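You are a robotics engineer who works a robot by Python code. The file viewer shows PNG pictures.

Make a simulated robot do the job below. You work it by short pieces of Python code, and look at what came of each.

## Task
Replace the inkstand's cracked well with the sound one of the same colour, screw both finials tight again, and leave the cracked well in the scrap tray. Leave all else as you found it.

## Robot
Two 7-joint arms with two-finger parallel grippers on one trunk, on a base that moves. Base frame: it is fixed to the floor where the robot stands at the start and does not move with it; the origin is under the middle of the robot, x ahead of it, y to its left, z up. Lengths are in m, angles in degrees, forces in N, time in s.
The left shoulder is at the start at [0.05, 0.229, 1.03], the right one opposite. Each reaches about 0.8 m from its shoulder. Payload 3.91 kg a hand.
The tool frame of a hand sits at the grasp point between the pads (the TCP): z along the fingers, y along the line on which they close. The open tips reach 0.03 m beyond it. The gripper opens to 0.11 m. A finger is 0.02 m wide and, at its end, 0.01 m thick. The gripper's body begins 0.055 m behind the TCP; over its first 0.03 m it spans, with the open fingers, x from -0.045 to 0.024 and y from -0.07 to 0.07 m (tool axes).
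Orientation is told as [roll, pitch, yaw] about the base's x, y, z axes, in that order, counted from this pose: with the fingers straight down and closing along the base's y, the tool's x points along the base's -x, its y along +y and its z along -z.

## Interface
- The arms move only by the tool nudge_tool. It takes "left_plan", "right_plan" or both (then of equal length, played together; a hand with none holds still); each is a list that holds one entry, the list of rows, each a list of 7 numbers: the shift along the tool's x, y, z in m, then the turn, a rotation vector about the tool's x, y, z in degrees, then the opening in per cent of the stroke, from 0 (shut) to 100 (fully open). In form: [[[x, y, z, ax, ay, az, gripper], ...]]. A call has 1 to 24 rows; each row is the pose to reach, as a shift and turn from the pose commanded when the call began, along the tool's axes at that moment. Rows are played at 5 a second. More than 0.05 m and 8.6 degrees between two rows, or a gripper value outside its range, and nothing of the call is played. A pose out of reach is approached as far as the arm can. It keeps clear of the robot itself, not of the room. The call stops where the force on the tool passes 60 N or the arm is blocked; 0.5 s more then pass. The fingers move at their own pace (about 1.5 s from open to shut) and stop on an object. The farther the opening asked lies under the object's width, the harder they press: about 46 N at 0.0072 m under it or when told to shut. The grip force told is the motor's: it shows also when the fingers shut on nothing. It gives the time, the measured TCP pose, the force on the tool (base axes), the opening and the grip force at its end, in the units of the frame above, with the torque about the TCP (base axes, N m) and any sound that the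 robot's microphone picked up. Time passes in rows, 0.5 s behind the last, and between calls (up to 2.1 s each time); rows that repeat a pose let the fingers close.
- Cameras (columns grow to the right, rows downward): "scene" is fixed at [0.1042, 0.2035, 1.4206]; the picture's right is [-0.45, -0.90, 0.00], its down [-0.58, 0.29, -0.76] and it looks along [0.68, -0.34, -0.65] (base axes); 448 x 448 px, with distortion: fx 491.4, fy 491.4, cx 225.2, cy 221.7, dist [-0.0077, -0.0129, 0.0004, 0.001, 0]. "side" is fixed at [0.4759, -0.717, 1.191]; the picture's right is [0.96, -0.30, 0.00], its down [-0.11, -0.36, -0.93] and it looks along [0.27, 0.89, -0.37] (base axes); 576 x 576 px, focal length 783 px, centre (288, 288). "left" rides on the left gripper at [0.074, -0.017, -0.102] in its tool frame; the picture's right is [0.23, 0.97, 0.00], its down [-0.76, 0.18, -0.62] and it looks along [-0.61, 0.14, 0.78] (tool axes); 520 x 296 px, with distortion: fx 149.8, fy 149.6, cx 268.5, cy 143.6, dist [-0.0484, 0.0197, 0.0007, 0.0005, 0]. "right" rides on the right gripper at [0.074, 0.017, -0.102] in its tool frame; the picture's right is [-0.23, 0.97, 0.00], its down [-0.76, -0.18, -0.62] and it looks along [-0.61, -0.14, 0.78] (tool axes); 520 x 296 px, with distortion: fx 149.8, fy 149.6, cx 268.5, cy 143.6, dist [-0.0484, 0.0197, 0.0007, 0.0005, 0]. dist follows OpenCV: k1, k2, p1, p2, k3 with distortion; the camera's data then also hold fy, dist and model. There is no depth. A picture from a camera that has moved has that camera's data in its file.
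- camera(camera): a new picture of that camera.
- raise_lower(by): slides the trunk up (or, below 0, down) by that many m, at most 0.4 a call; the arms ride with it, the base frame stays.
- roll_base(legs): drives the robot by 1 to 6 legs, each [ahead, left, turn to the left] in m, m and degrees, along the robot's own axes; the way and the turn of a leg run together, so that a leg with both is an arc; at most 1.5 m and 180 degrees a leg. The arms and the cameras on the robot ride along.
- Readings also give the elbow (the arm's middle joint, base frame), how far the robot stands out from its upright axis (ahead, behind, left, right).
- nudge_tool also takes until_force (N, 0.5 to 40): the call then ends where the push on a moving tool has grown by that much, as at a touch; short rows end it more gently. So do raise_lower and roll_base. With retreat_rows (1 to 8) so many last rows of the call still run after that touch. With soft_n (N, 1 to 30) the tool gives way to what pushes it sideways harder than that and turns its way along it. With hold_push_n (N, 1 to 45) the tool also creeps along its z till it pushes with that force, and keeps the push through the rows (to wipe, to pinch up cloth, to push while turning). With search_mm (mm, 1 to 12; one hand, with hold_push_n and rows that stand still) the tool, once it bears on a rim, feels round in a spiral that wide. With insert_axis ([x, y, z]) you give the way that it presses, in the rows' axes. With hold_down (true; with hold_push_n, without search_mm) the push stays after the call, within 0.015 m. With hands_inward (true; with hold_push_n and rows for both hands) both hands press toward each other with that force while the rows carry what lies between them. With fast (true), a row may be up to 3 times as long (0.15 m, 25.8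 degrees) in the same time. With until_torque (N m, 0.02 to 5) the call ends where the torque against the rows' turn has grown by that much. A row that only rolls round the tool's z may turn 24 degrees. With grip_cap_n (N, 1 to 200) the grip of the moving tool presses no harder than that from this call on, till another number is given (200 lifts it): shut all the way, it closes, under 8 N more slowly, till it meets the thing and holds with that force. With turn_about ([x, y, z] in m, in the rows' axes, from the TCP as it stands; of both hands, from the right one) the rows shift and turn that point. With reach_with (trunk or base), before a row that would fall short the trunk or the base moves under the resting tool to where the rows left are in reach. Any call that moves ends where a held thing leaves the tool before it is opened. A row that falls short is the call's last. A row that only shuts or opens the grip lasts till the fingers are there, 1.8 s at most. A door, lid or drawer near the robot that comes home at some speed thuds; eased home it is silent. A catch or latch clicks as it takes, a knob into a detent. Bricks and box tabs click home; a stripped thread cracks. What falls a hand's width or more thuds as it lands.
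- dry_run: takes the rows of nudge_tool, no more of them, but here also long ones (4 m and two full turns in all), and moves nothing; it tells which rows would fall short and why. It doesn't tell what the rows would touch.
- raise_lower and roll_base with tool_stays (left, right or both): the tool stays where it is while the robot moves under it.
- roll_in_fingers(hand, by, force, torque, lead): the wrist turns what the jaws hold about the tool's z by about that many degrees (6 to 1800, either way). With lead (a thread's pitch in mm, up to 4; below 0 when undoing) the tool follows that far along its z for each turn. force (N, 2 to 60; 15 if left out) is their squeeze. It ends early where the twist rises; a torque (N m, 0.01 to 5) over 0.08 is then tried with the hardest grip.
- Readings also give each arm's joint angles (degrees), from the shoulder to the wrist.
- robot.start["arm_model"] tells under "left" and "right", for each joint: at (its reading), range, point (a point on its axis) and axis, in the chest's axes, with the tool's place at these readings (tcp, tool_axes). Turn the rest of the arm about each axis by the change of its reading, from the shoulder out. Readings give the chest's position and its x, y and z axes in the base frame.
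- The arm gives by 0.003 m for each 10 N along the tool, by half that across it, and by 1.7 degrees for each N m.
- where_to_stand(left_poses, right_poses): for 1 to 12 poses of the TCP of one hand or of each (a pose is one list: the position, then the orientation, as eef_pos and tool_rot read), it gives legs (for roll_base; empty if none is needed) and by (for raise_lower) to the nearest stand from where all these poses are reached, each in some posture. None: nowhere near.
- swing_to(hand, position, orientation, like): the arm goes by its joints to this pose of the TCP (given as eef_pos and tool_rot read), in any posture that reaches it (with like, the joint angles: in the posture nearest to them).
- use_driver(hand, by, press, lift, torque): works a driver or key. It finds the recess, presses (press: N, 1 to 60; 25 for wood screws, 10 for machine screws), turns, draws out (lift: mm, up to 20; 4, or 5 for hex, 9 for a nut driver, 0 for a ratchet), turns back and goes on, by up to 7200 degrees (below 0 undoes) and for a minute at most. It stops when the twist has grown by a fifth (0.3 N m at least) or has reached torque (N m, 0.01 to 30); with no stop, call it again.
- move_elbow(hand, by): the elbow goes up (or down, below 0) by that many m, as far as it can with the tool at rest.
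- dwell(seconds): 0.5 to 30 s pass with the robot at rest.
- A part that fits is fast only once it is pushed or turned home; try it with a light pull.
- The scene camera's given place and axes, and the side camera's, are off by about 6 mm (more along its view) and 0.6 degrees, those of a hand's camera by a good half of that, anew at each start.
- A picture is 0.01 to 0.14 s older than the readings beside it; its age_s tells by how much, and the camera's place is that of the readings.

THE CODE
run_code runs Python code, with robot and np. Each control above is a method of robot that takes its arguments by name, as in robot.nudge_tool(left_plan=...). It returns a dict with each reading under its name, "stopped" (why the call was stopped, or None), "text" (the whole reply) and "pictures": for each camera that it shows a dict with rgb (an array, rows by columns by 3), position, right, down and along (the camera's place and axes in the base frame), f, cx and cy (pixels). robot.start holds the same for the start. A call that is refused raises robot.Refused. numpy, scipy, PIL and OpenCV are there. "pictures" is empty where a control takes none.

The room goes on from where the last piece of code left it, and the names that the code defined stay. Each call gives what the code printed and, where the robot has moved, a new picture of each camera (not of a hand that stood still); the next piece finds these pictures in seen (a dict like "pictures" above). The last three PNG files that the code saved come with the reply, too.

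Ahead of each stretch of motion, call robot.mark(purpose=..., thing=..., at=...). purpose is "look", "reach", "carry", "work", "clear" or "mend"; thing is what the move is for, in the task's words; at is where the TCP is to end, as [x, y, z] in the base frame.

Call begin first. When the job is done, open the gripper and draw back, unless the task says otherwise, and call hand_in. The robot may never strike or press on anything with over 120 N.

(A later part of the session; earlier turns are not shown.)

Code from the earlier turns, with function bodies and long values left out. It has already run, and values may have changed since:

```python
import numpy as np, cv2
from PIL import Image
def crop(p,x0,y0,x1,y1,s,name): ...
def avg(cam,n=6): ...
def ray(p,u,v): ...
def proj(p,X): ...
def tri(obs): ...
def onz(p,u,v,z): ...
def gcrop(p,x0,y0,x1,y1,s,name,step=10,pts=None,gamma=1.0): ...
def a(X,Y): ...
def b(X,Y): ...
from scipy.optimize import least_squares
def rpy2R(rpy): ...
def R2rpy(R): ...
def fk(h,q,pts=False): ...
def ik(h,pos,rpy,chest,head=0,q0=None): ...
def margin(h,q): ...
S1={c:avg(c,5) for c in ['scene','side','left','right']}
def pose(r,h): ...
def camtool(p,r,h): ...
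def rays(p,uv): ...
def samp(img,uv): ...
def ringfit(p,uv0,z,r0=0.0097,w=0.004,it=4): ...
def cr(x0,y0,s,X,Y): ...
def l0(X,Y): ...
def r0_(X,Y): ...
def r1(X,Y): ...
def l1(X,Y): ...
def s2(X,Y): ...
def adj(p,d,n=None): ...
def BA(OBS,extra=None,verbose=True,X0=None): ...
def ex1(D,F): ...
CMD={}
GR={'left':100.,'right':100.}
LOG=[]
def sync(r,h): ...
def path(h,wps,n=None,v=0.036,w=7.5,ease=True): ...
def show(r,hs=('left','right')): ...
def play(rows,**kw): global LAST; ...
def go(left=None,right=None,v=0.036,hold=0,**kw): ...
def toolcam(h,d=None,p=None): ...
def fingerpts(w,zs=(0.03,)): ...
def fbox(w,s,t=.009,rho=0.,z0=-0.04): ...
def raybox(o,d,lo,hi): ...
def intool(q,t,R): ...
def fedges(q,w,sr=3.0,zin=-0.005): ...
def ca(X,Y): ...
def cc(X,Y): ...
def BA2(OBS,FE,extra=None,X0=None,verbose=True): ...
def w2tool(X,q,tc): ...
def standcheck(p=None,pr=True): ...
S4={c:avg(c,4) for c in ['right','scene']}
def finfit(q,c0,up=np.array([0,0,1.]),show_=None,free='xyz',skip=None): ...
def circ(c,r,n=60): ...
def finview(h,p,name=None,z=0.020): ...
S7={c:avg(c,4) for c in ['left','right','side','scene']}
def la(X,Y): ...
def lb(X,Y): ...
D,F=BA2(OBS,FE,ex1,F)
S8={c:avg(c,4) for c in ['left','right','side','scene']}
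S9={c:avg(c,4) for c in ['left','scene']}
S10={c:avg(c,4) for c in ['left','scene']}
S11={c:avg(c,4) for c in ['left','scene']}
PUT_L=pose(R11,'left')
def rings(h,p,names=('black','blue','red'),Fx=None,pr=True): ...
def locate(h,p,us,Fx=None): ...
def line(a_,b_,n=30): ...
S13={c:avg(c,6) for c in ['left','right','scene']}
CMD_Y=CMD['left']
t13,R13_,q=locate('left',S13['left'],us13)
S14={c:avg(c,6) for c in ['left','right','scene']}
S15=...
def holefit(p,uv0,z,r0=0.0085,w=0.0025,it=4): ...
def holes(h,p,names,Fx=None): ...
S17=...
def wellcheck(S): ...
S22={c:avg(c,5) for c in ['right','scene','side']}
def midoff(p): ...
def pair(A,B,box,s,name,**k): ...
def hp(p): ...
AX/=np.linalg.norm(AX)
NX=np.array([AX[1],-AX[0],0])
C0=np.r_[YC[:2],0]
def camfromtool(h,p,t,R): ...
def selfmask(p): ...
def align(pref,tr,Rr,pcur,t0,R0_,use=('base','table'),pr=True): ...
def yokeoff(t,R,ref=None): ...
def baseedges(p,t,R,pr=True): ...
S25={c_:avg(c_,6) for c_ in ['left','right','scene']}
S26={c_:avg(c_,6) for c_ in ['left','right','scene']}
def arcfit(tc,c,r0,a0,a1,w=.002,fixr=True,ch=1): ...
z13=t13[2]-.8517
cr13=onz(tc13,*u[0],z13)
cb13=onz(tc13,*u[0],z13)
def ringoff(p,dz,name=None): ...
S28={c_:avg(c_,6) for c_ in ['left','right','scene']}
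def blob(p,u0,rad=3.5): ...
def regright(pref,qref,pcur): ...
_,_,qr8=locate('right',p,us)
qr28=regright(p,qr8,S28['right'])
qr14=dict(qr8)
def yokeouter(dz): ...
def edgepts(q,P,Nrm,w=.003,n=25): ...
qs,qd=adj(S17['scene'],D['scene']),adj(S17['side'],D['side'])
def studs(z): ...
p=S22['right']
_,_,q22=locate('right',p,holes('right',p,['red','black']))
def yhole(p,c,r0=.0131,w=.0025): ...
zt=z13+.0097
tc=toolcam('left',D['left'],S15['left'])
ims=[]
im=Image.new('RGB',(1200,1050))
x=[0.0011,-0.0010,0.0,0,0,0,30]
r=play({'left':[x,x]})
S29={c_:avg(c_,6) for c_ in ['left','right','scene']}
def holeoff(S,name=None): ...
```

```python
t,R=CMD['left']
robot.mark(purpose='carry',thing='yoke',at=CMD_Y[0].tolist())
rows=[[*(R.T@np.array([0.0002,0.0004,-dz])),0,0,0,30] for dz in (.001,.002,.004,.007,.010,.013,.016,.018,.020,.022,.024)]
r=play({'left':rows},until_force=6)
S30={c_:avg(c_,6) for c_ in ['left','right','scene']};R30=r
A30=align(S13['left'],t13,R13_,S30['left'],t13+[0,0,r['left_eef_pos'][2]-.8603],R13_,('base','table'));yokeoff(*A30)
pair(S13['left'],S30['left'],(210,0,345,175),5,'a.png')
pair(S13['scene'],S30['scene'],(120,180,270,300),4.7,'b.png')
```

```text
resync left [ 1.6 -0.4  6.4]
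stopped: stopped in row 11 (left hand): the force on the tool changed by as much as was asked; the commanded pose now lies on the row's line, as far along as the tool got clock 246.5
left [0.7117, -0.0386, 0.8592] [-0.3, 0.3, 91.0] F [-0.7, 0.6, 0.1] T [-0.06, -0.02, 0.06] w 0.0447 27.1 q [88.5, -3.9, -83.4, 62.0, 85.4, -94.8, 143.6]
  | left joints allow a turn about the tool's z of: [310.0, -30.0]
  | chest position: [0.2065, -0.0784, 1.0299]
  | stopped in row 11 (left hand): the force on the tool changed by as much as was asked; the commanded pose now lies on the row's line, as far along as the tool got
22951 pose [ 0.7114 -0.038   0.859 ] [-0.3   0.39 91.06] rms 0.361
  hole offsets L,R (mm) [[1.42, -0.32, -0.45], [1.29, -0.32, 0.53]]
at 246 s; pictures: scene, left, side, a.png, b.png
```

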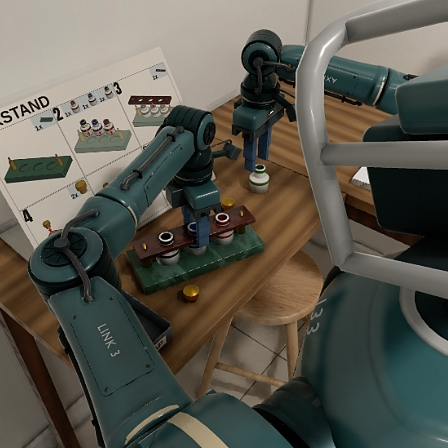

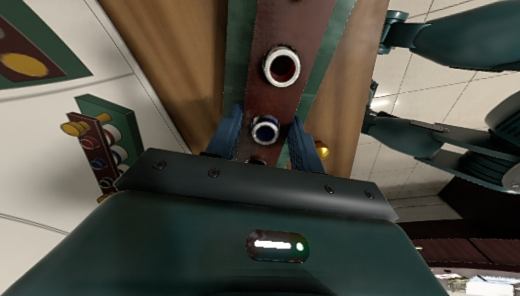

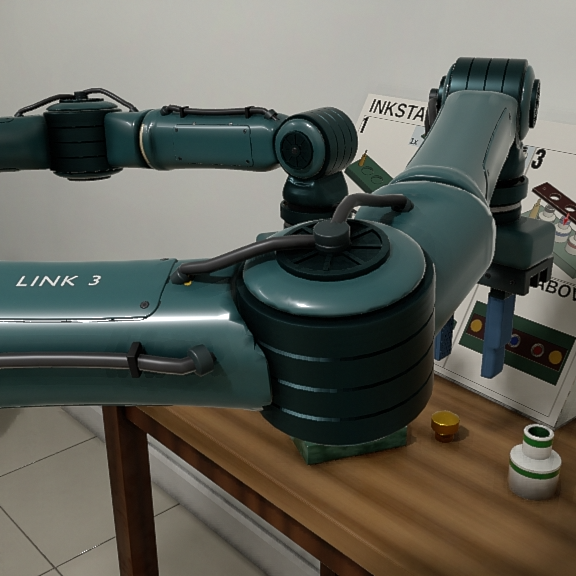

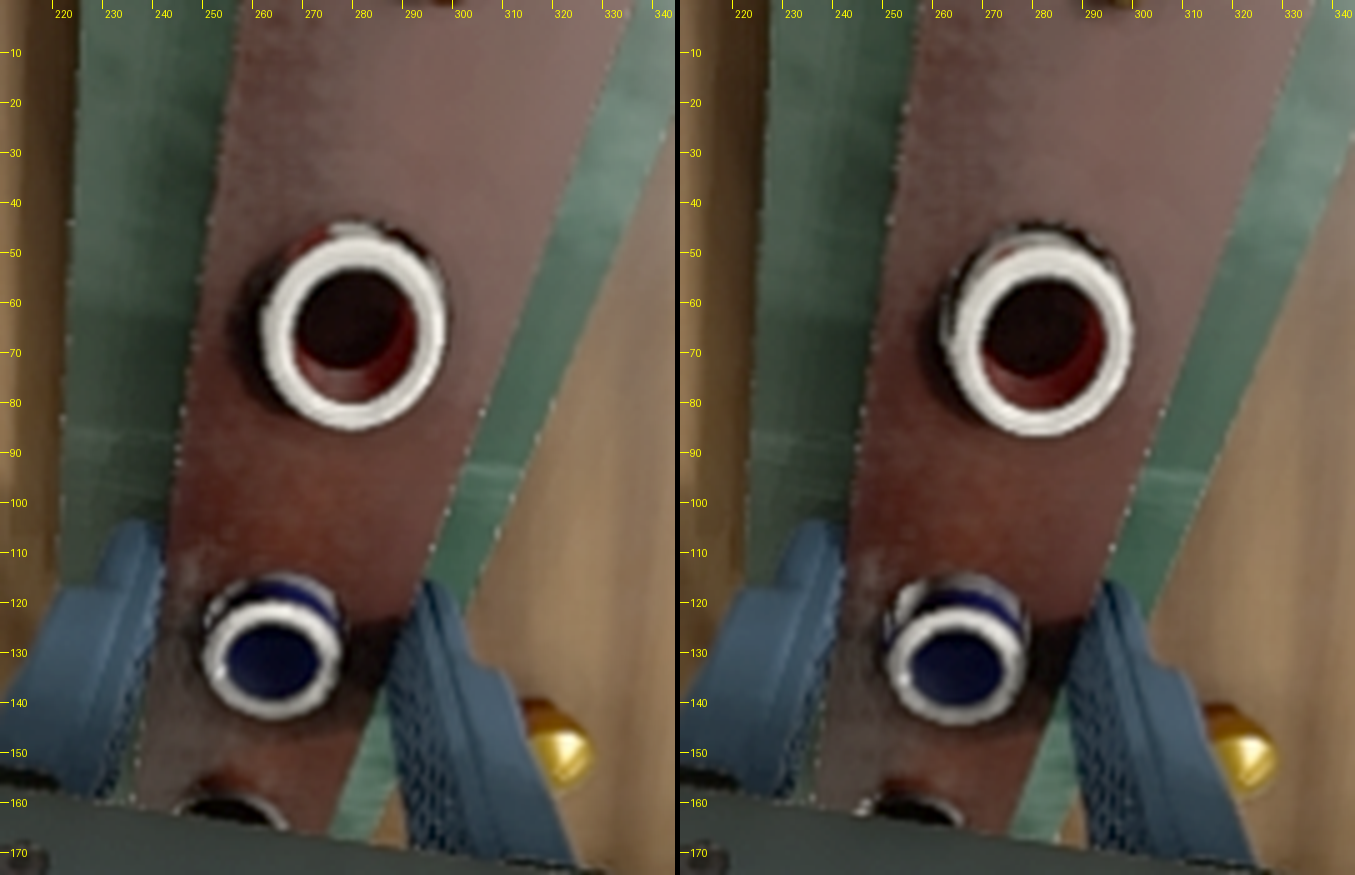

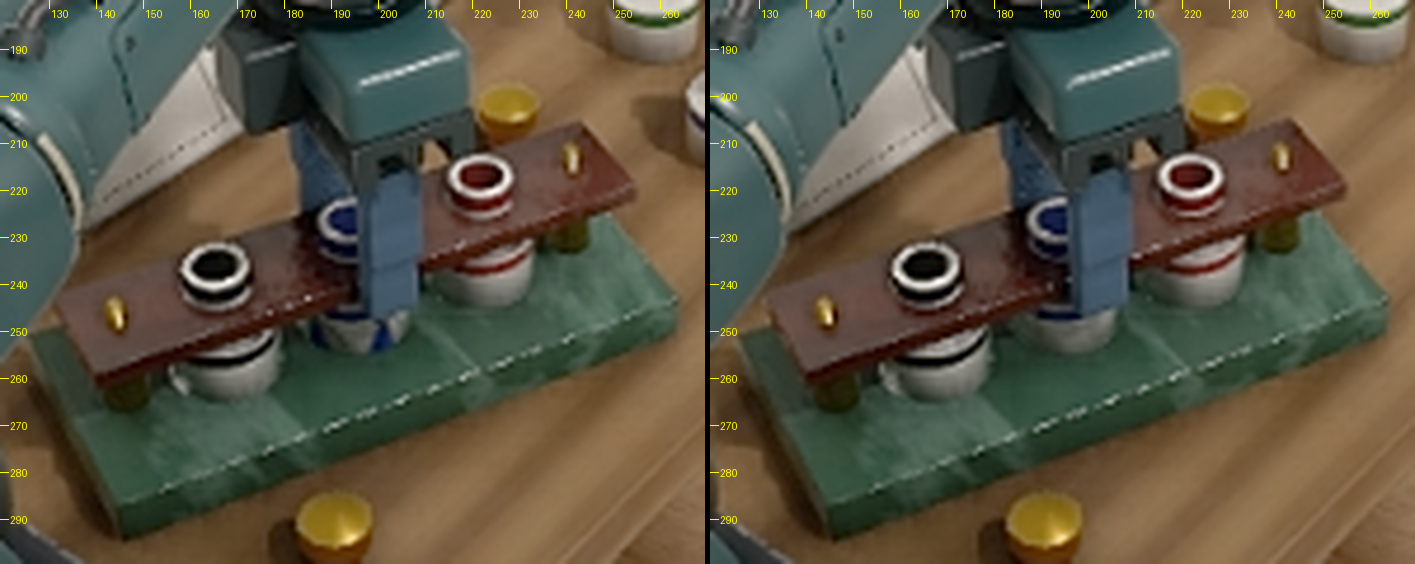

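```python
GR['left']=41.
robot.mark(purpose='clear',thing='yoke',at=(CMD['left'][0]+[0,0,.04]).tolist())
r=play({'left':[[0,0,0,0,0,0,55]]},grip_cap_n=200)
t,R=CMD['left'];hl=[*PUT_L[0][:2],0.846];hr=[0.804,-0.151,0.848]
wl=[(t+[0,0,.034],None,55),([0.675,-0.018,0.906],92,50),([hl[0]+.008,hl[1]-.004,0.89],92,38),([*hl[:2],0.862],92,36),(hl,92,36)]
wr=[([0.802,-0.165,0.885],33,36),([*hr[:2],0.86],35,36),(hr,35,36)]
rl=path('left',wl,n=11);rr=[[0,0,0,0,0,0,GR['right']]]*4+path('right',wr,n=7)
robot.mark(purpose='reach',thing='finials',at=hl)
r=play({'left':rl,'right':rr})
S31={c_:avg(c_,6) for c_ in ['left','right','scene','side']};R31=r
def finfit(h,p,z,guess=None,name=None):
    """rim of the finial's top in the tool frame, at tool depth z"""
    tc=toolcam(h,D[h],p);im=p['rgb'].astype(float);g=(im[...,1]-im[...,2])/(im.sum(2)+20);lum=im[...,1]
    c=np.array([0,0,z] if guess is None else [*guess,z],float);th=np.radians(np.arange(0,360,6.));E=np.stack([np.cos(th),np.sin(th),0*th],1);r0=.0132
    for k in range(5):
        rs=np.linspace(r0-.004,r0+.004,41) if k<2 else np.linspace(r0-.002,r0+.002,41)
        U=proj(tc,(c+rs[None,:,None]*E[:,None,:]).reshape(-1,3));v1=samp(g,U).reshape(60,-1);v2=samp(lum,U).reshape(60,-1)
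        near=np.cos(th)>.6;far=np.cos(th)<-.3
        v=np.where(near[:,None],v2,v1);gr=-np.gradient(v,axis=1);wv=np.clip(gr-gr.max(1,keepdims=True)*.6,0,None);rr=(wv*rs).sum(1)/np.maximum(wv.sum(1),1e-12)
        ok=(near|far|(np.cos(th)<.1))&(wv.sum(1)>0)
        s=least_squares(lambda x:(E[ok,:2]@x[:2]+x[2]-rr[ok])*1000,[0,0,r0],loss='soft_l1',f_scale=.2,x_scale=1e-3);pts=proj(tc,(c+rr[:,None]*E)[ok]);c=c+[*s.x[:2],0];r0=s.x[2]
    print(h,'finial',c.round(4),'r',round(r0,4),'sd',np.std(s.fun).round(2))
    u=proj(tc,c)[0].astype(int);img=gcrop(p,u[0]-32,u[1]-30,u[0]+32,u[1]+30,9,name,pts=pts,gamma=.7)
    return c,img
cl,i1=finfit('left',S31['left'],R31['left_eef_pos'][2]-.821+.0205);cr_,i2=finfit('right',S31['right'],R31['right_eef_pos'][2]-.8224+.0205)
finfit('left',S11['left'],.0205);finfit('right',S7['right'],.0205)
im=Image.new('RGB',(1160,540));im.paste(i1,(0,0));im.paste(i2,(580,0));im.save('a.png')
_=standcheck(S31['scene'])
```

```text
dev left [ 0.   0.1 -0.1]
stopped: None clock 247.0
left [0.7117, -0.0385, 0.8591] [-0.3, 0.3, 91.0] F [-0.3, -0.7, -0.4] T [-0.02, 0.02, 0.0] w 0.0601 0.1 q [88.5, -3.8, -83.4, 62.1, 85.4, -94.8, 143.6]
  | left joints allow a turn about the tool's z of: [310.0, -30.0]
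  | chest position: [0.2066, -0.0785, 1.0299]
dev left [ 0.7 -0.2 -1. ]
resync right [-4.9  0.9 -3.1]
stopped: None clock 249.9
left [0.6186, 0.0121, 0.845] [0.2, -0.1, 92.0] F [0.0, 0.5, 0.0] T [-0.01, 0.03, 0.02] w 0.0396 0.1 q [85.5, 13.9, -83.0, 95.2, 86.2, -96.5, 159.8]
right [0.7991, -0.1501, 0.8449] [0.0, 0.1, 34.5] F [-0.5, 0.2, 0.4] T [0.01, 0.02, 0.0] w 0.0382 0.1 q [87.4, 33.2, -83.5, 73.6, -93.5, 94.3, -161.5]
  | left joints allow a turn about the tool's z of: [330.0, -10.0]
  | right joints allow a turn about the tool's z of: [330.0, -10.0]
  | chest position: [0.2072, -0.0779, 1.0264]
left finial [-0.0007  0.0006  0.0445] r 0.0125 sd 0.57
right finial [-0.0018 -0.002   0.043 ] r 0.0123 sd 0.28
left finial [-0.0002  0.0003  0.0205] r 0.0127 sd 0.53
right finial [0.0013 0.0003 0.0205] r 0.0123 sd 0.46
black [-2.5  0.1  0. ] 1.83
blue [-0.9  0.8  0. ] 2.29
red [-0.2  0.1  0. ] 0.19
at 250 s; pictures: scene, right, left, side, a.png
```

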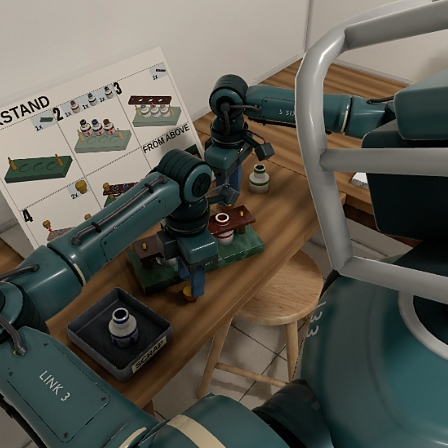

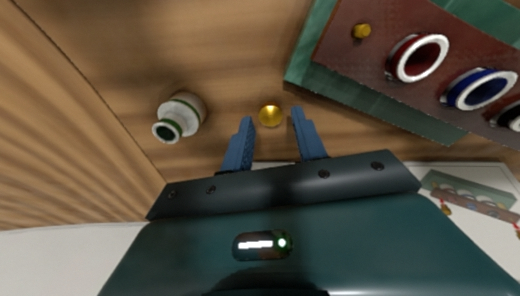

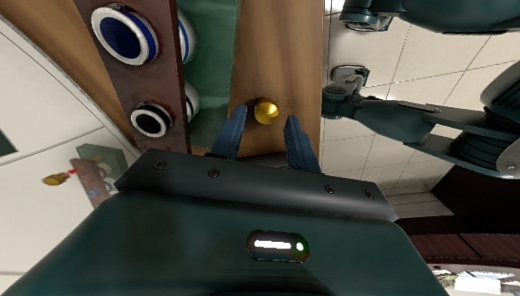

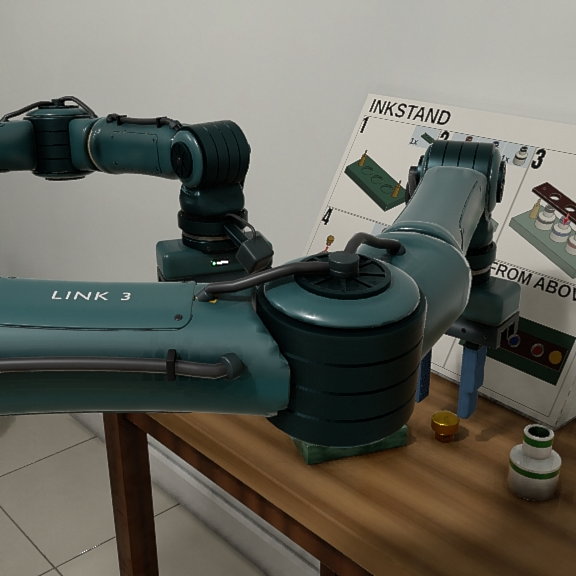

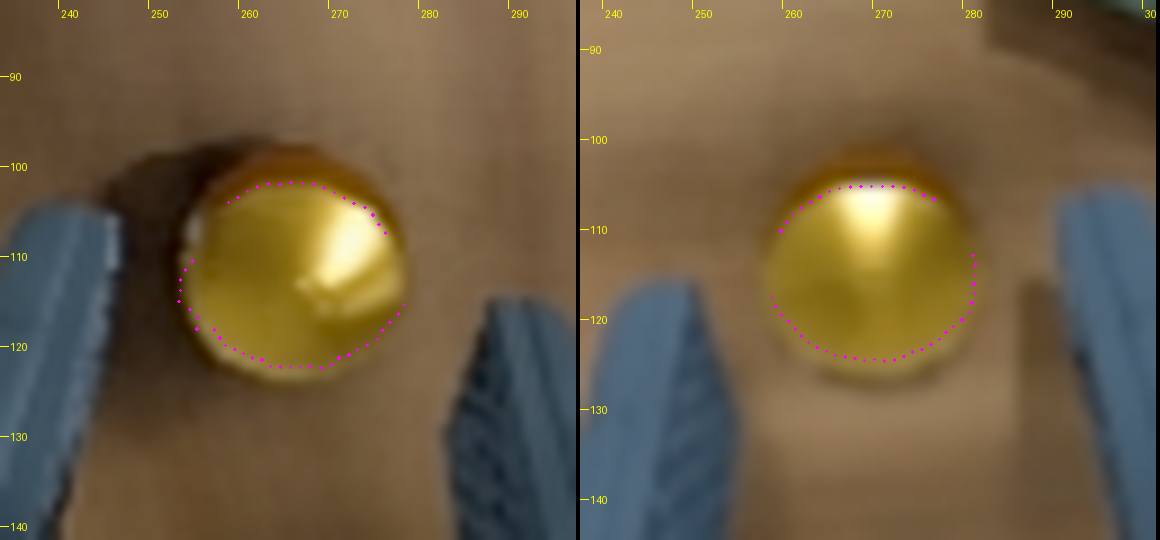

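```python
tl,Rl=CMD['left'];tr,Rr=CMD['right']
ol=Rl@np.array([-0.0003,0.0003,0]);orr=np.array([0.002,-0.0004,0])
robot.mark(purpose='reach',thing='finials',at=(tl+[0,0,-.024]).tolist())
rl=path('left',[(tl+ol+[0,0,-.008],None,33),(tl+ol+[0,0,-.0238],None,32)],n=4);rr=path('right',[(tr+orr+[0,0,-.008],[0,0,35],33),(tr+orr+[0,0,-.0228],[0,0,35],32)],n=4)
r=play({'left':rl,'right':rr})
S32={c_:avg(c_,6) for c_ in ['left','right','scene','side']};R32=r
cl,i1=finfit('left',S32['left'],.0205);cr_,i2=finfit('right',S32['right'],.0205)
print('ref');finfit('right',S4['right'],.0200);finfit('left',S9['left'],.019)
im=Image.new('RGB',(1810,800));im.paste(finview('left',S32['left']),(0,0));im.paste(finview('right',S32['right']),(910,0));im.resize((1448,640)).save('a.png')
pair(S7['side'],S32['side'],(410,380,490,450),8,'b.png')
```

```text
dev left [ 0.1 -2.6  0.2]
dev right [ 2.5  0.7 -0.2]
stopped: None clock 251.1
left [0.6177, 0.01, 0.8224] [0.2, -0.1, 92.0] F [-0.7, 0.0, 0.2] T [0.0, -0.01, -0.03] w 0.0357 0.1 q [83.2, 14.0, -84.6, 95.5, 83.8, -94.6, 159.9]
right [0.8036, -0.1498, 0.8219] [0.1, 0.0, 35.4] F [-0.8, -0.3, -0.2] T [0.02, -0.02, -0.01] w 0.0358 0.1 q [85.3, 32.6, -84.3, 72.1, -94.7, 91.8, -163.2]
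  | left joints allow a turn about the tool's z of: [330.0, -10.0]
  | right joints allow a turn about the tool's z of: [330.0, 0.0]
  | chest position: [0.2072, -0.0779, 1.0264]
left finial [-0.0012 -0.0008  0.0205] r 0.0124 sd 0.67
right finial [ 0.0016 -0.0006  0.0205] r 0.0125 sd 0.33
ref
right finial [0.001  0.0003 0.02  ] r 0.0124 sd 0.45
left finial [-0.     -0.0002  0.019 ] r 0.0125 sd 0.51
at 251 s; pictures: scene, right, left, side, a.png, b.png
```

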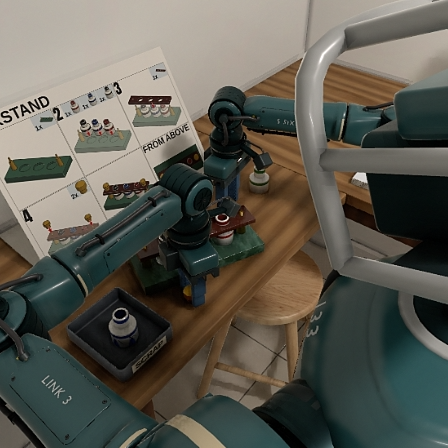

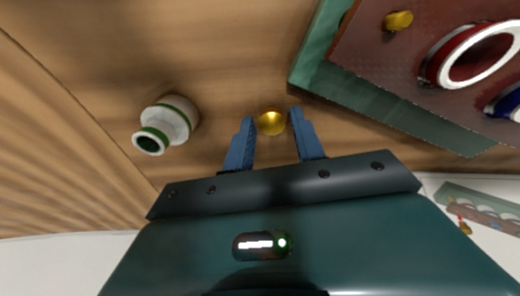

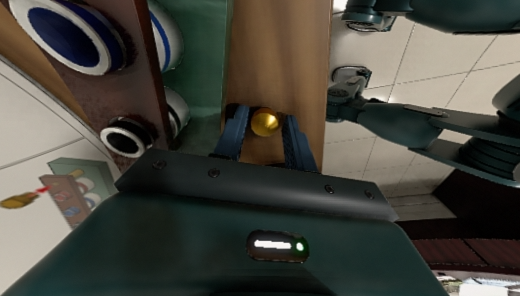

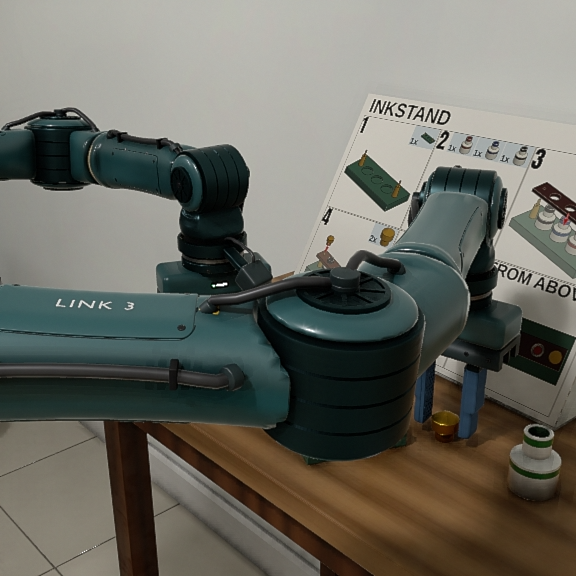

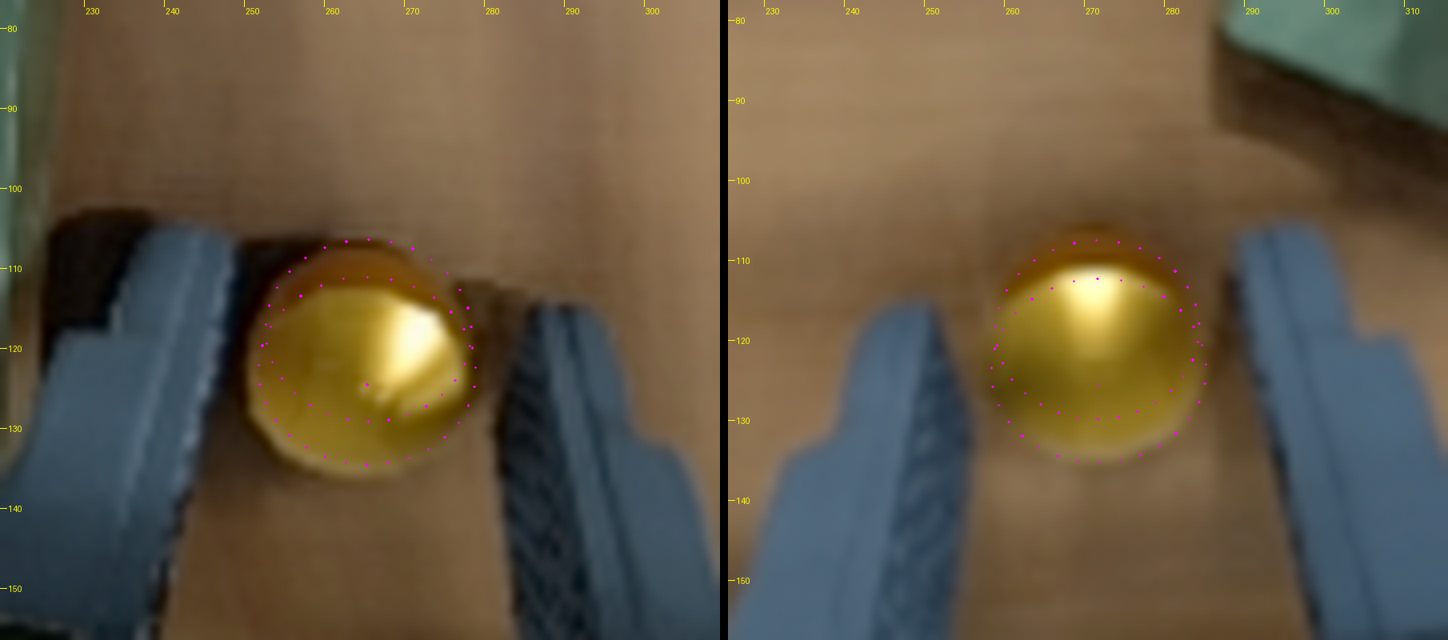

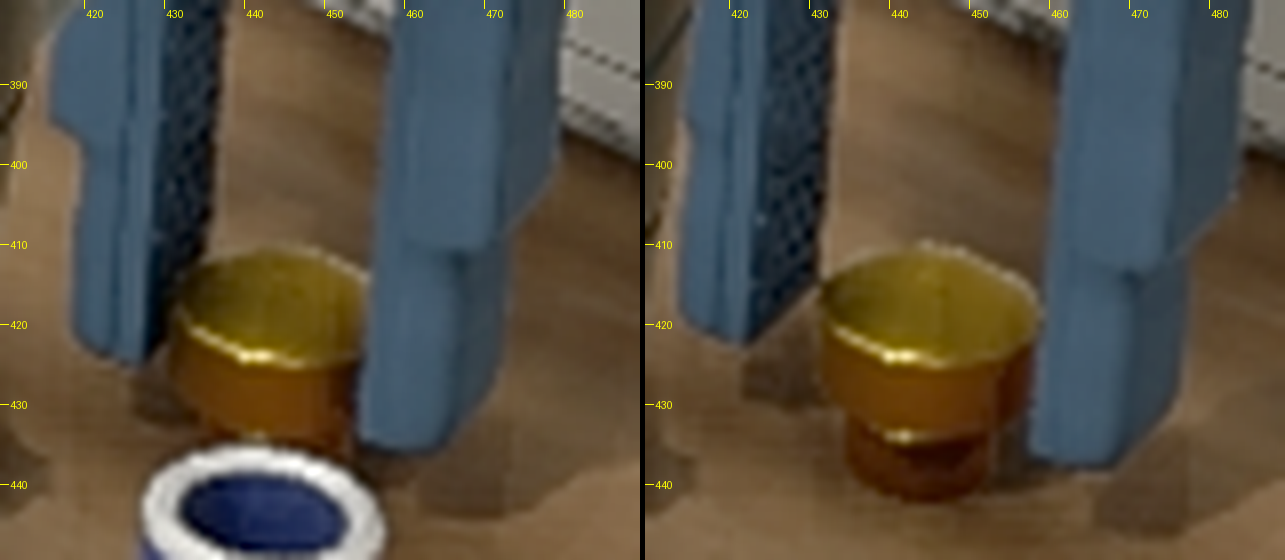

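```python
robot.mark(purpose='reach',thing='finials',at=CMD['left'][0].tolist())
r=play({'left':[[-0.0012,-0.0008,0.0003,0,0,0,28],[-0.0012,-0.0008,0.0003,0,0,0,10]],'right':[[0.0003,-0.0008,0,0,0,0,28],[0.0003,-0.0008,0,0,0,0,10]]},grip_cap_n=22)
for i in range(3):
    if r['left_finger_force']>15: break
    r=play({'left':[[0,0,0,0,0,0,10]],'right':[[0,0,0,0,0,0,10]]})
S33={c_:avg(c_,5) for c_ in ['left','right']};R33=r
finfit('left',S33['left'],.0205);finfit('right',S33['right'],.0205)
t,R=CMD['left'];SL=F['finL'][:2]
wp=[(t+[0,0,.03],None,None),([0.632,0.02,0.895],94,None),([0.675,0.045,0.91],99,None),([SL[0]-.002,SL[1]-.001,0.906],102,None),([*SL,0.8955],102,None)]
if r['left_finger_force']>15:
    robot.mark(purpose='carry',thing='left finial',at=[*SL,0.8955])
    r=go(left=wp,v=.022)
    S34={c_:avg(c_,6) for c_ in ['left','scene']};R34=r
    gcrop(S34['left'],205,0,345,170,6.5,'a.png',gamma=.7)
    gcrop(S34['scene'],120,200,200,280,11,'b.png',gamma=.7)
```

```text
dev left [-0.3 -1.3 -1.8]
resync right [4.7 0.7 1.3]
stopped: None clock 252.1
left [0.618, 0.0125, 0.8201] [0.2, -0.1, 92.0] F [0.8, -2.1, -1.0] T [0.01, -0.03, 0.02] w 0.0259 22.1 q [83.1, 14.3, -84.6, 95.5, 83.7, -94.5, 159.5]
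right [0.806, -0.1506, 0.8234] [0.0, 0.0, 35.6] F [0.2, -0.4, 0.9] T [0.02, -0.01, 0.0] w 0.0258 21.8 q [85.3, 32.7, -84.3, 72.0, -94.7, 91.8, -163.3]
  | left joints allow a turn about the tool's z of: [330.0, -10.0]
  | right joints allow a turn about the tool's z of: [330.0, 0.0]
  | chest position: [0.2072, -0.0779, 1.0264]
left finial [-0.0002  0.0003  0.0205] r 0.0126 sd 0.54
right finial [0.0015 0.0001 0.0205] r 0.0124 sd 0.47
dev left [-0.5 -0.2 -0.6]
stopped: None clock 254.1
left [0.7075, 0.059, 0.8949] [0.1, -0.4, 102.3] F [-0.1, -0.8, -1.3] T [-0.01, -0.02, -0.04] w 0.0259 21.3 q [90.6, 10.6, -80.1, 71.6, 87.3, -100.1, 149.9]
  | left joints allow a turn about the tool's z of: [320.0, -20.0]
  | chest position: [0.2081, -0.0781, 1.0285]
at 254 s; pictures: scene, right, left, side, a.png, b.png
```

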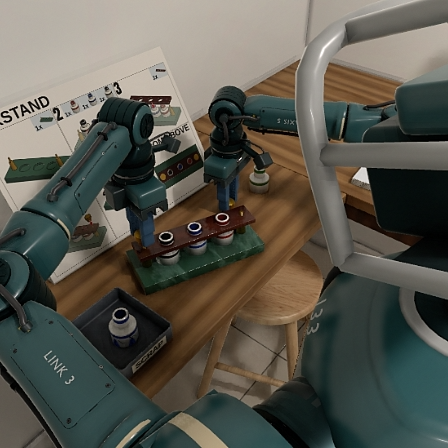

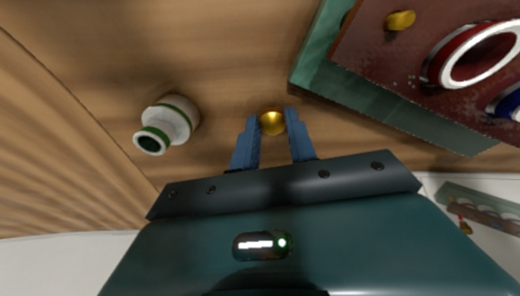

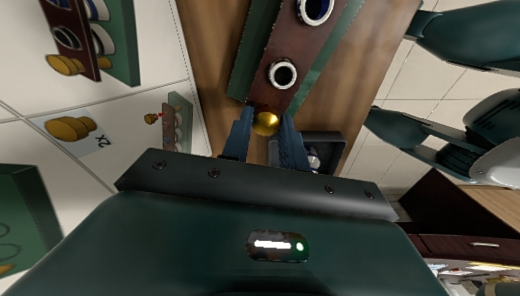

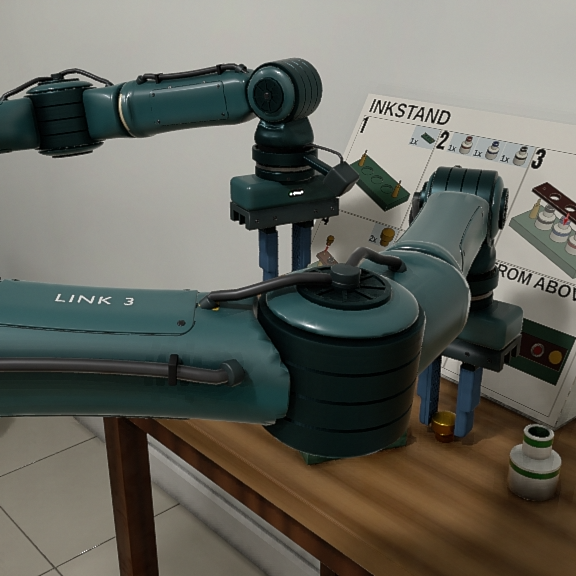

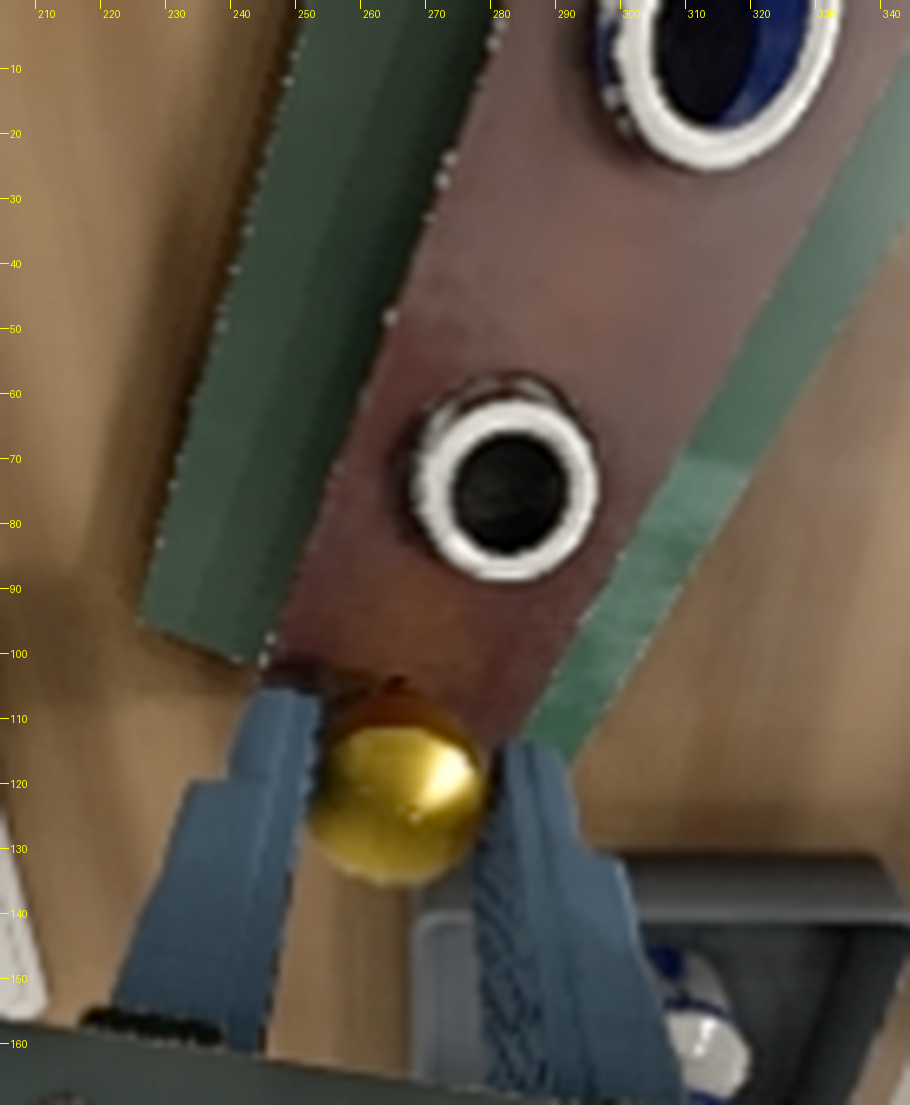

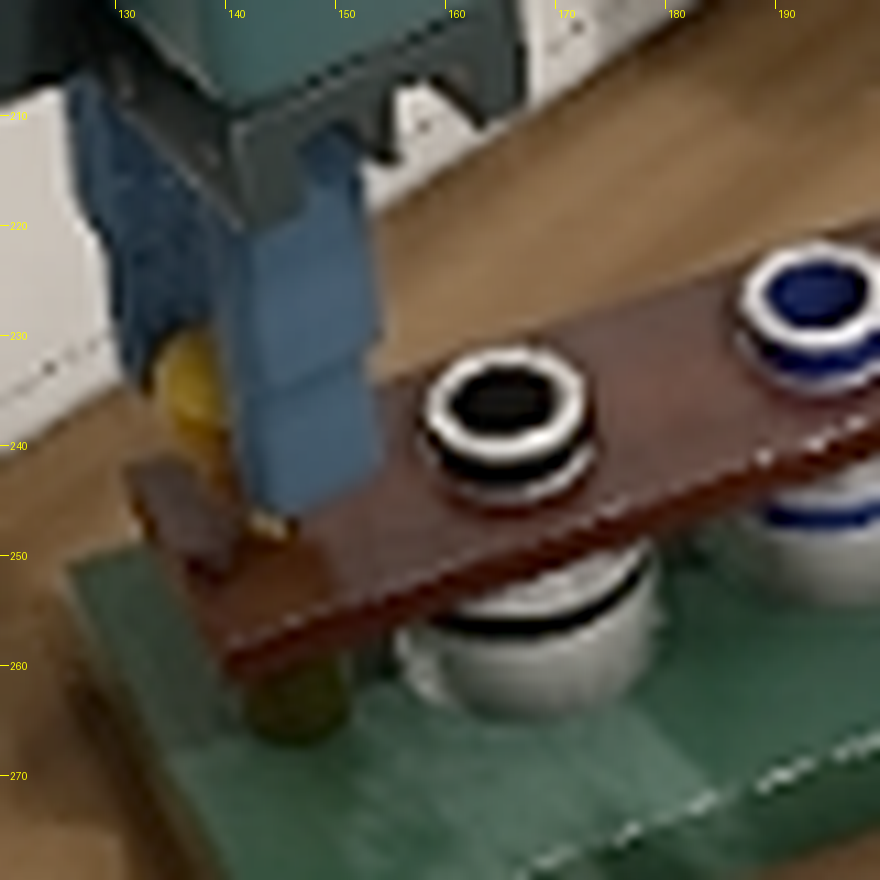

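```python
WN=standcheck(S34['scene']);W0=standcheck(S10['scene'])
def standloc(h,p,names,W=None,pr=True):
    """tool pose from well rims and the base's edges"""
    Fx={k:F[k]+(W[k]-W0[k] if W else 0) for k in names};q=adj(p,D[h])
    us={k:holefit(q,proj(q,Fx[k])[0],Fx[k][2])[0] for k in names}
    im=p['rgb'].astype(float);g=(im[...,0]-im[...,1])/(im.sum(2)+20)
    def Q(x): return adj(p,D[h],np.r_[x[:3]*.001,x[3:]*.0015])
    x=least_squares(lambda x:np.r_[np.concatenate([(proj(Q(x),Fx[k])[0]-u)/.15 for k,u in us.items()]),x],np.zeros(6)).x
    q=Q(x);E=[]
    segs=[(side,C0+[0,0,.8013]+AX*s_+NX*side*.05,NX*side) for side in(1,-1) for s_ in np.linspace(-.113,.113,60)]+[(2*e,C0+[0,0,.8013]+AX*e*.1175+NX*n_,AX*e) for e in(1,-1) for n_ in np.linspace(-.046,.046,24)]
    for id_,P,n in segs:
        ss=np.linspace(-.004,.004,33);u=proj(q,P+ss[:,None]*n)
        if u.min()<2 or u[:,0].max()>517 or u[:,1].max()>150 or (P-q['position'])@q['along']<.03: continue
        v=samp(g,u);gr=np.gradient(v);wv=np.clip(gr-gr.max()*.5,0,None)
        if v[0]<-.02 and v[-1]>.05 and samp(im[...,2]-im[...,0],u).max()<14 and (P-q['position'])@n>0: E.append((id_,P,n,proj(q,P+n*(wv@ss/wv.sum()))[0]))
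    EU=np.array([e[3] for e in E]);EP=np.array([e[1] for e in E]);EN=np.array([e[2] for e in E])
    def f(x):
        q=Q(x);d=rays(q,EU);X=q['position']+d*((.8013-q['position'][2])/d[:,2])[:,None]
        return np.r_[np.concatenate([(proj(q,Fx[k])[0]-u)/.15 for k,u in us.items()]),x,((X-EP)*EN).sum(1)/.0015]
    s=least_squares(f,x,loss='soft_l1');q=Q(s.x);tc=toolcam(h,D[h])
    A=np.stack([q['right'],q['down'],q['along']],1);B=np.stack([tc['right'],tc['down'],tc['along']],1);R=A@B.T;t=q['position']-R@tc['position']
    ids=np.array([e[0] for e in E]);er=s.fun[-len(E):]*1.5
    if pr: print('tool',t.round(4),R2rpy(R).round(2),{int(i):(int((ids==i).sum()),round(float(er[ids==i].mean()),2)) for i in set(ids)})
    return t,R
def finerr(h,p,stud,names,W=None,z=.0205):
    t,R=standloc(h,p,names,W);c,_=finfit(h,p,z);b=t+R@(c+[0,0,.021]);e=(b-np.r_[F[stud][:2],.842])*1000;print('   finial foot minus stud (mm), height over yoke',e.round(2));return e
finerr('left',S9['left'],'finL',['black'],z=.019);eL0=finerr('left',S10['left'],'finL',['black']);e=finerr('left',S34['left'],'finL',['black'],WN);finerr('left',S34['left'],'finL',['black'])
```

```text
black [ 0.1 -0.1  0. ] 0.15
blue [0.3 0.4 0. ] 0.19
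red [-0.2  0.1  0. ] 0.2
black [ 0.1 -0.1  0. ] 0.17
blue [-0. -0.  0.] 0.16
red [-0.1 -0.   0. ] 0.2
tool [0.7089 0.0587 0.8846] [  1.38   0.17 103.64] {1: (26, 0.48), 2: (5, -0.37), -1: (29, -0.33)}
left finial [-0.     -0.0002  0.019 ] r 0.0125 sd 0.51
   finial foot minus stud (mm), height over yoke [ 0.1  -0.73  2.64]
tool [0.7085 0.0595 0.8893] [  0.81   0.23 103.86] {1: (26, 0.4), 2: (7, 0.21), -1: (33, -0.31)}
left finial [-0.0002  0.0001  0.0205] r 0.0128 sd 0.49
   finial foot minus stud (mm), height over yoke [-0.21  0.15  5.76]
tool [0.7079 0.0597 0.8937] [  0.44  -0.44 102.17] {1: (26, 0.44), 2: (6, -0.13), -1: (34, -0.3)}
left finial [-0.0002  0.0002  0.0205] r 0.0127 sd 0.53
   finial foot minus stud (mm), height over yoke [-0.67  0.83 10.18]
tool [0.7079 0.0597 0.8937] [  0.43  -0.44 102.17] {1: (25, 0.45), 2: (6, -0.07), -1: (34, -0.3)}
left finial [-0.0002  0.0002  0.0205] r 0.0127 sd 0.53
   finial foot minus stud (mm), height over yoke [-0.68  0.9  10.17]
at 254 s; pictures: none, as the robot has not moved
```

```python
t,R=CMD['left'];c=np.array([0.0005,-0.0010,0])
robot.mark(purpose='carry',thing='left finial',at=[*SL,0.888])
rows=[[*(R.T@(c+[0,0,-dz])),0,0,0,10] for dz in (.0003,.0012,.0025,.004,.0055,.007,.0085,.010,.0115,.013)]
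r=play({'left':rows},until_force=4)
S35={c_:avg(c_,6) for c_ in ['left','scene']};R35=r
e=finerr('left',S35['left'],'finL',['black'],WN)
pair(S10['left'],S35['left'],(220,50,330,150),6,'a.png')
pair(S10['scene'],S35['scene'],(120,215,180,275),11,'b.png')
```

```text
resync left [-0.8  0.2  3.4]
stopped: stopped in row 9 (left hand): the force on the tool changed by as much as was asked; the commanded pose now lies on the row's line, as far along as the tool got clock 256.5
left [0.7077, 0.0584, 0.8859] [0.1, -0.7, 102.4] F [1.2, 2.5, -0.5] T [0.0, 0.0, -0.02] w 0.0259 21.9 q [89.8, 10.5, -80.5, 71.8, 86.5, -99.5, 150.2]
  | left joints allow a turn about the tool's z of: [320.0, -20.0]
  | chest position: [0.2081, -0.078, 1.0286]
  | stopped in row 9 (left hand): the force on the tool changed by as much as was asked; the commanded pose now lies on the row's line, as far along as the tool got
tool [0.7077 0.0585 0.8855] [ 9.0000e-02 -7.3000e-01  1.0232e+02] {1: (25, 0.41), 2: (6, 0.08), -1: (35, -0.32)}
left finial [-0.0001 -0.      0.0205] r 0.0125 sd 0.54
   finial foot minus stud (mm), height over yoke [-0.5  -0.08  1.98]
at 256 s; pictures: scene, left, side, a.png, b.png
```

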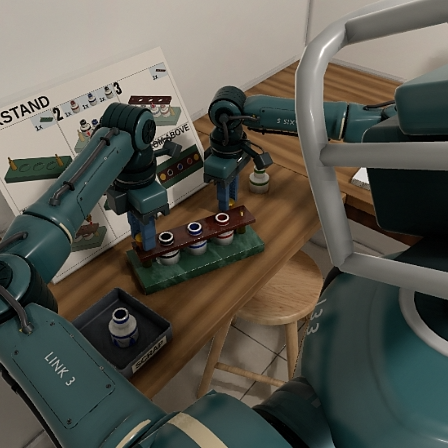

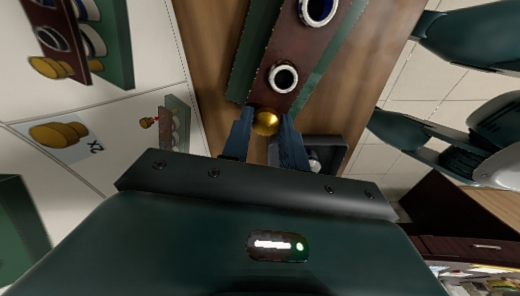

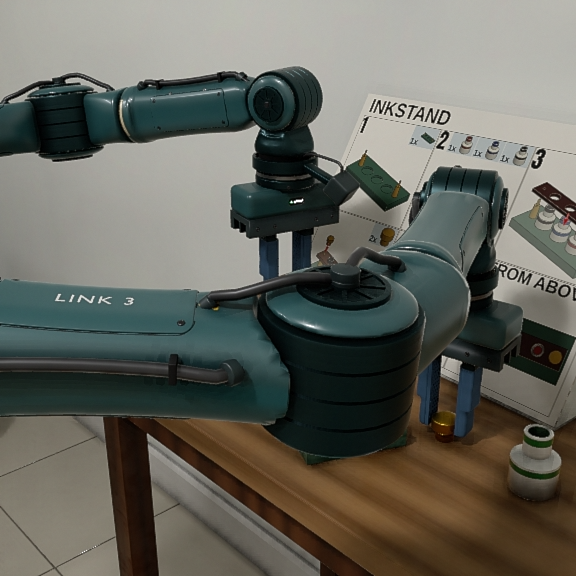

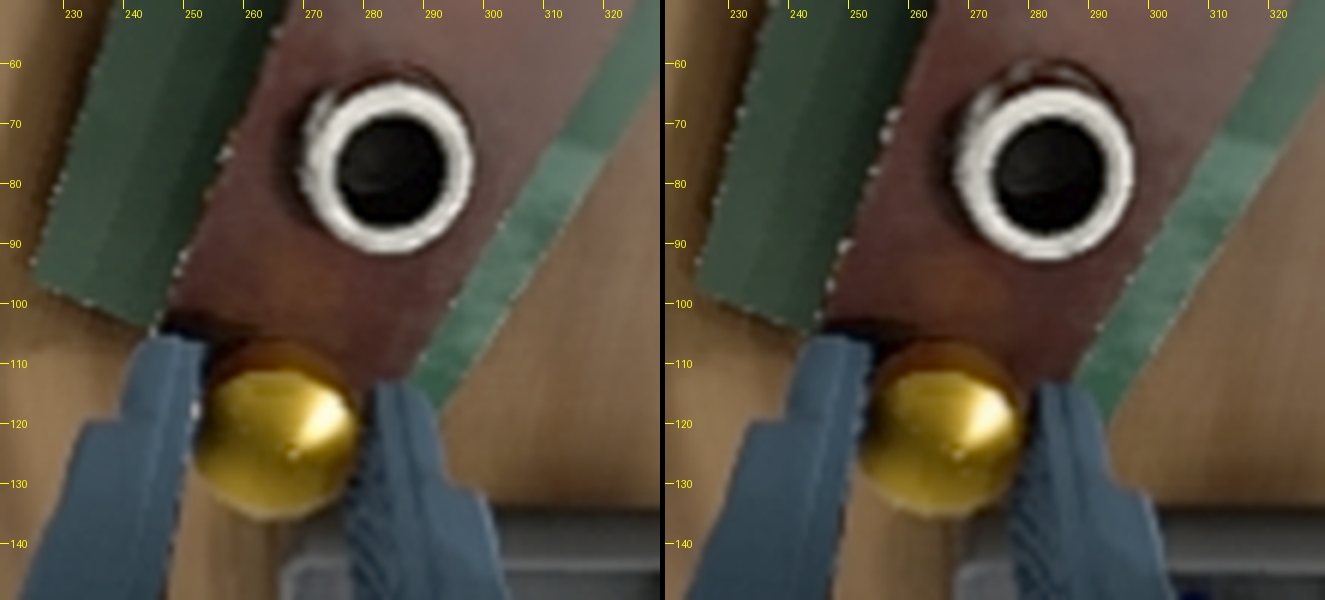

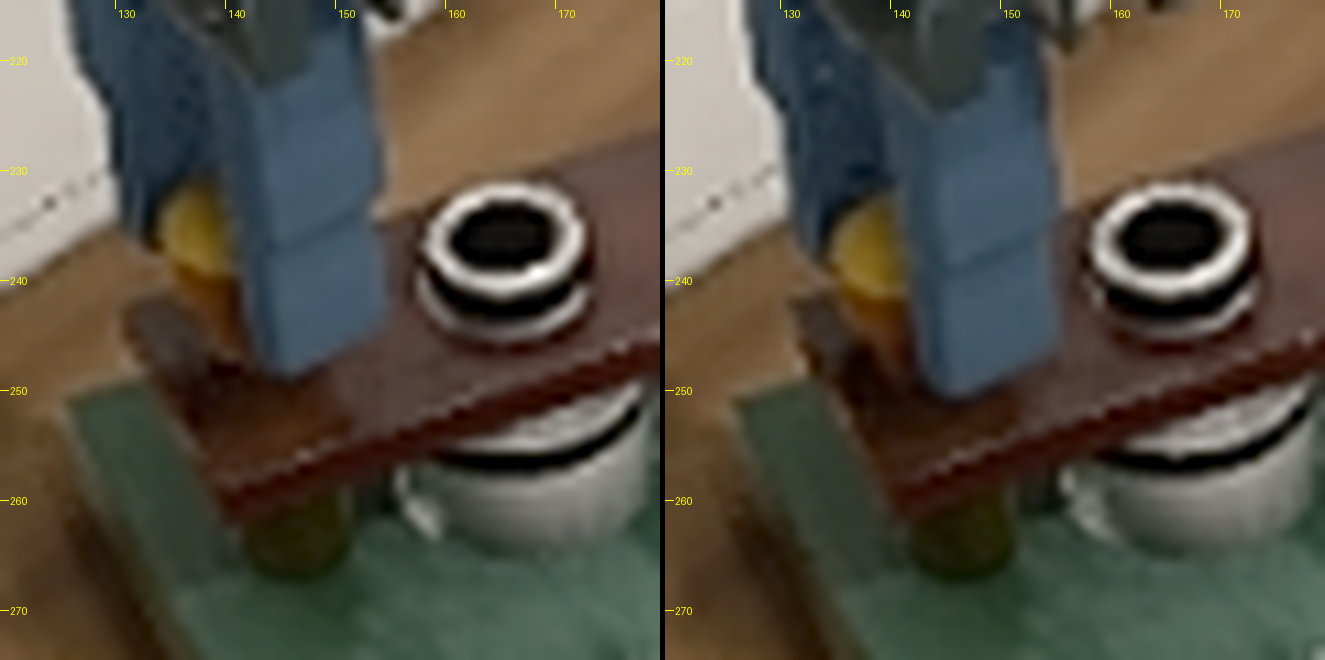

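```python
robot.mark(purpose='work',thing='left finial',at=[*SL,0.883])
r=robot.roll_in_fingers(hand='left',by=1800,force=15,lead=1.0,torque=0.2)
LAST=r;LOG.append(r);show(r,['left']);_=standcheck()
S36={c:avg(c,5) for c in ['left','scene']};R36=r
finview('left',S36['left'],'a.png')
pair(S1['scene'],S36['scene'],(120,215,180,275),11,'b.png')
```

```text
stopped: the twist at the wrist rose to the torque asked for clock 328.8
left [0.7074, 0.0583, 0.8839] [0.2, 0.5, -51.8] F [-0.9, 0.5, 0.2] T [0.02, -0.01, -0.03] w 0.0412 0.0 q [74.6, 4.7, -55.6, 72.0, 62.6, -115.3, -8.4]
  | chest position: [0.2081, -0.0782, 1.0286]
  | fingers rolled: 1099.0
  | strokes: 9
  | stopped: the twist at the wrist rose to the torque asked for
black [-0.1 -0.2  0. ] 0.49
blue [0.2 0.3 0. ] 0.17
red [-0.3 -0.1  0. ] 0.19
at 329 s; pictures: scene, left, side, a.png, b.png
```

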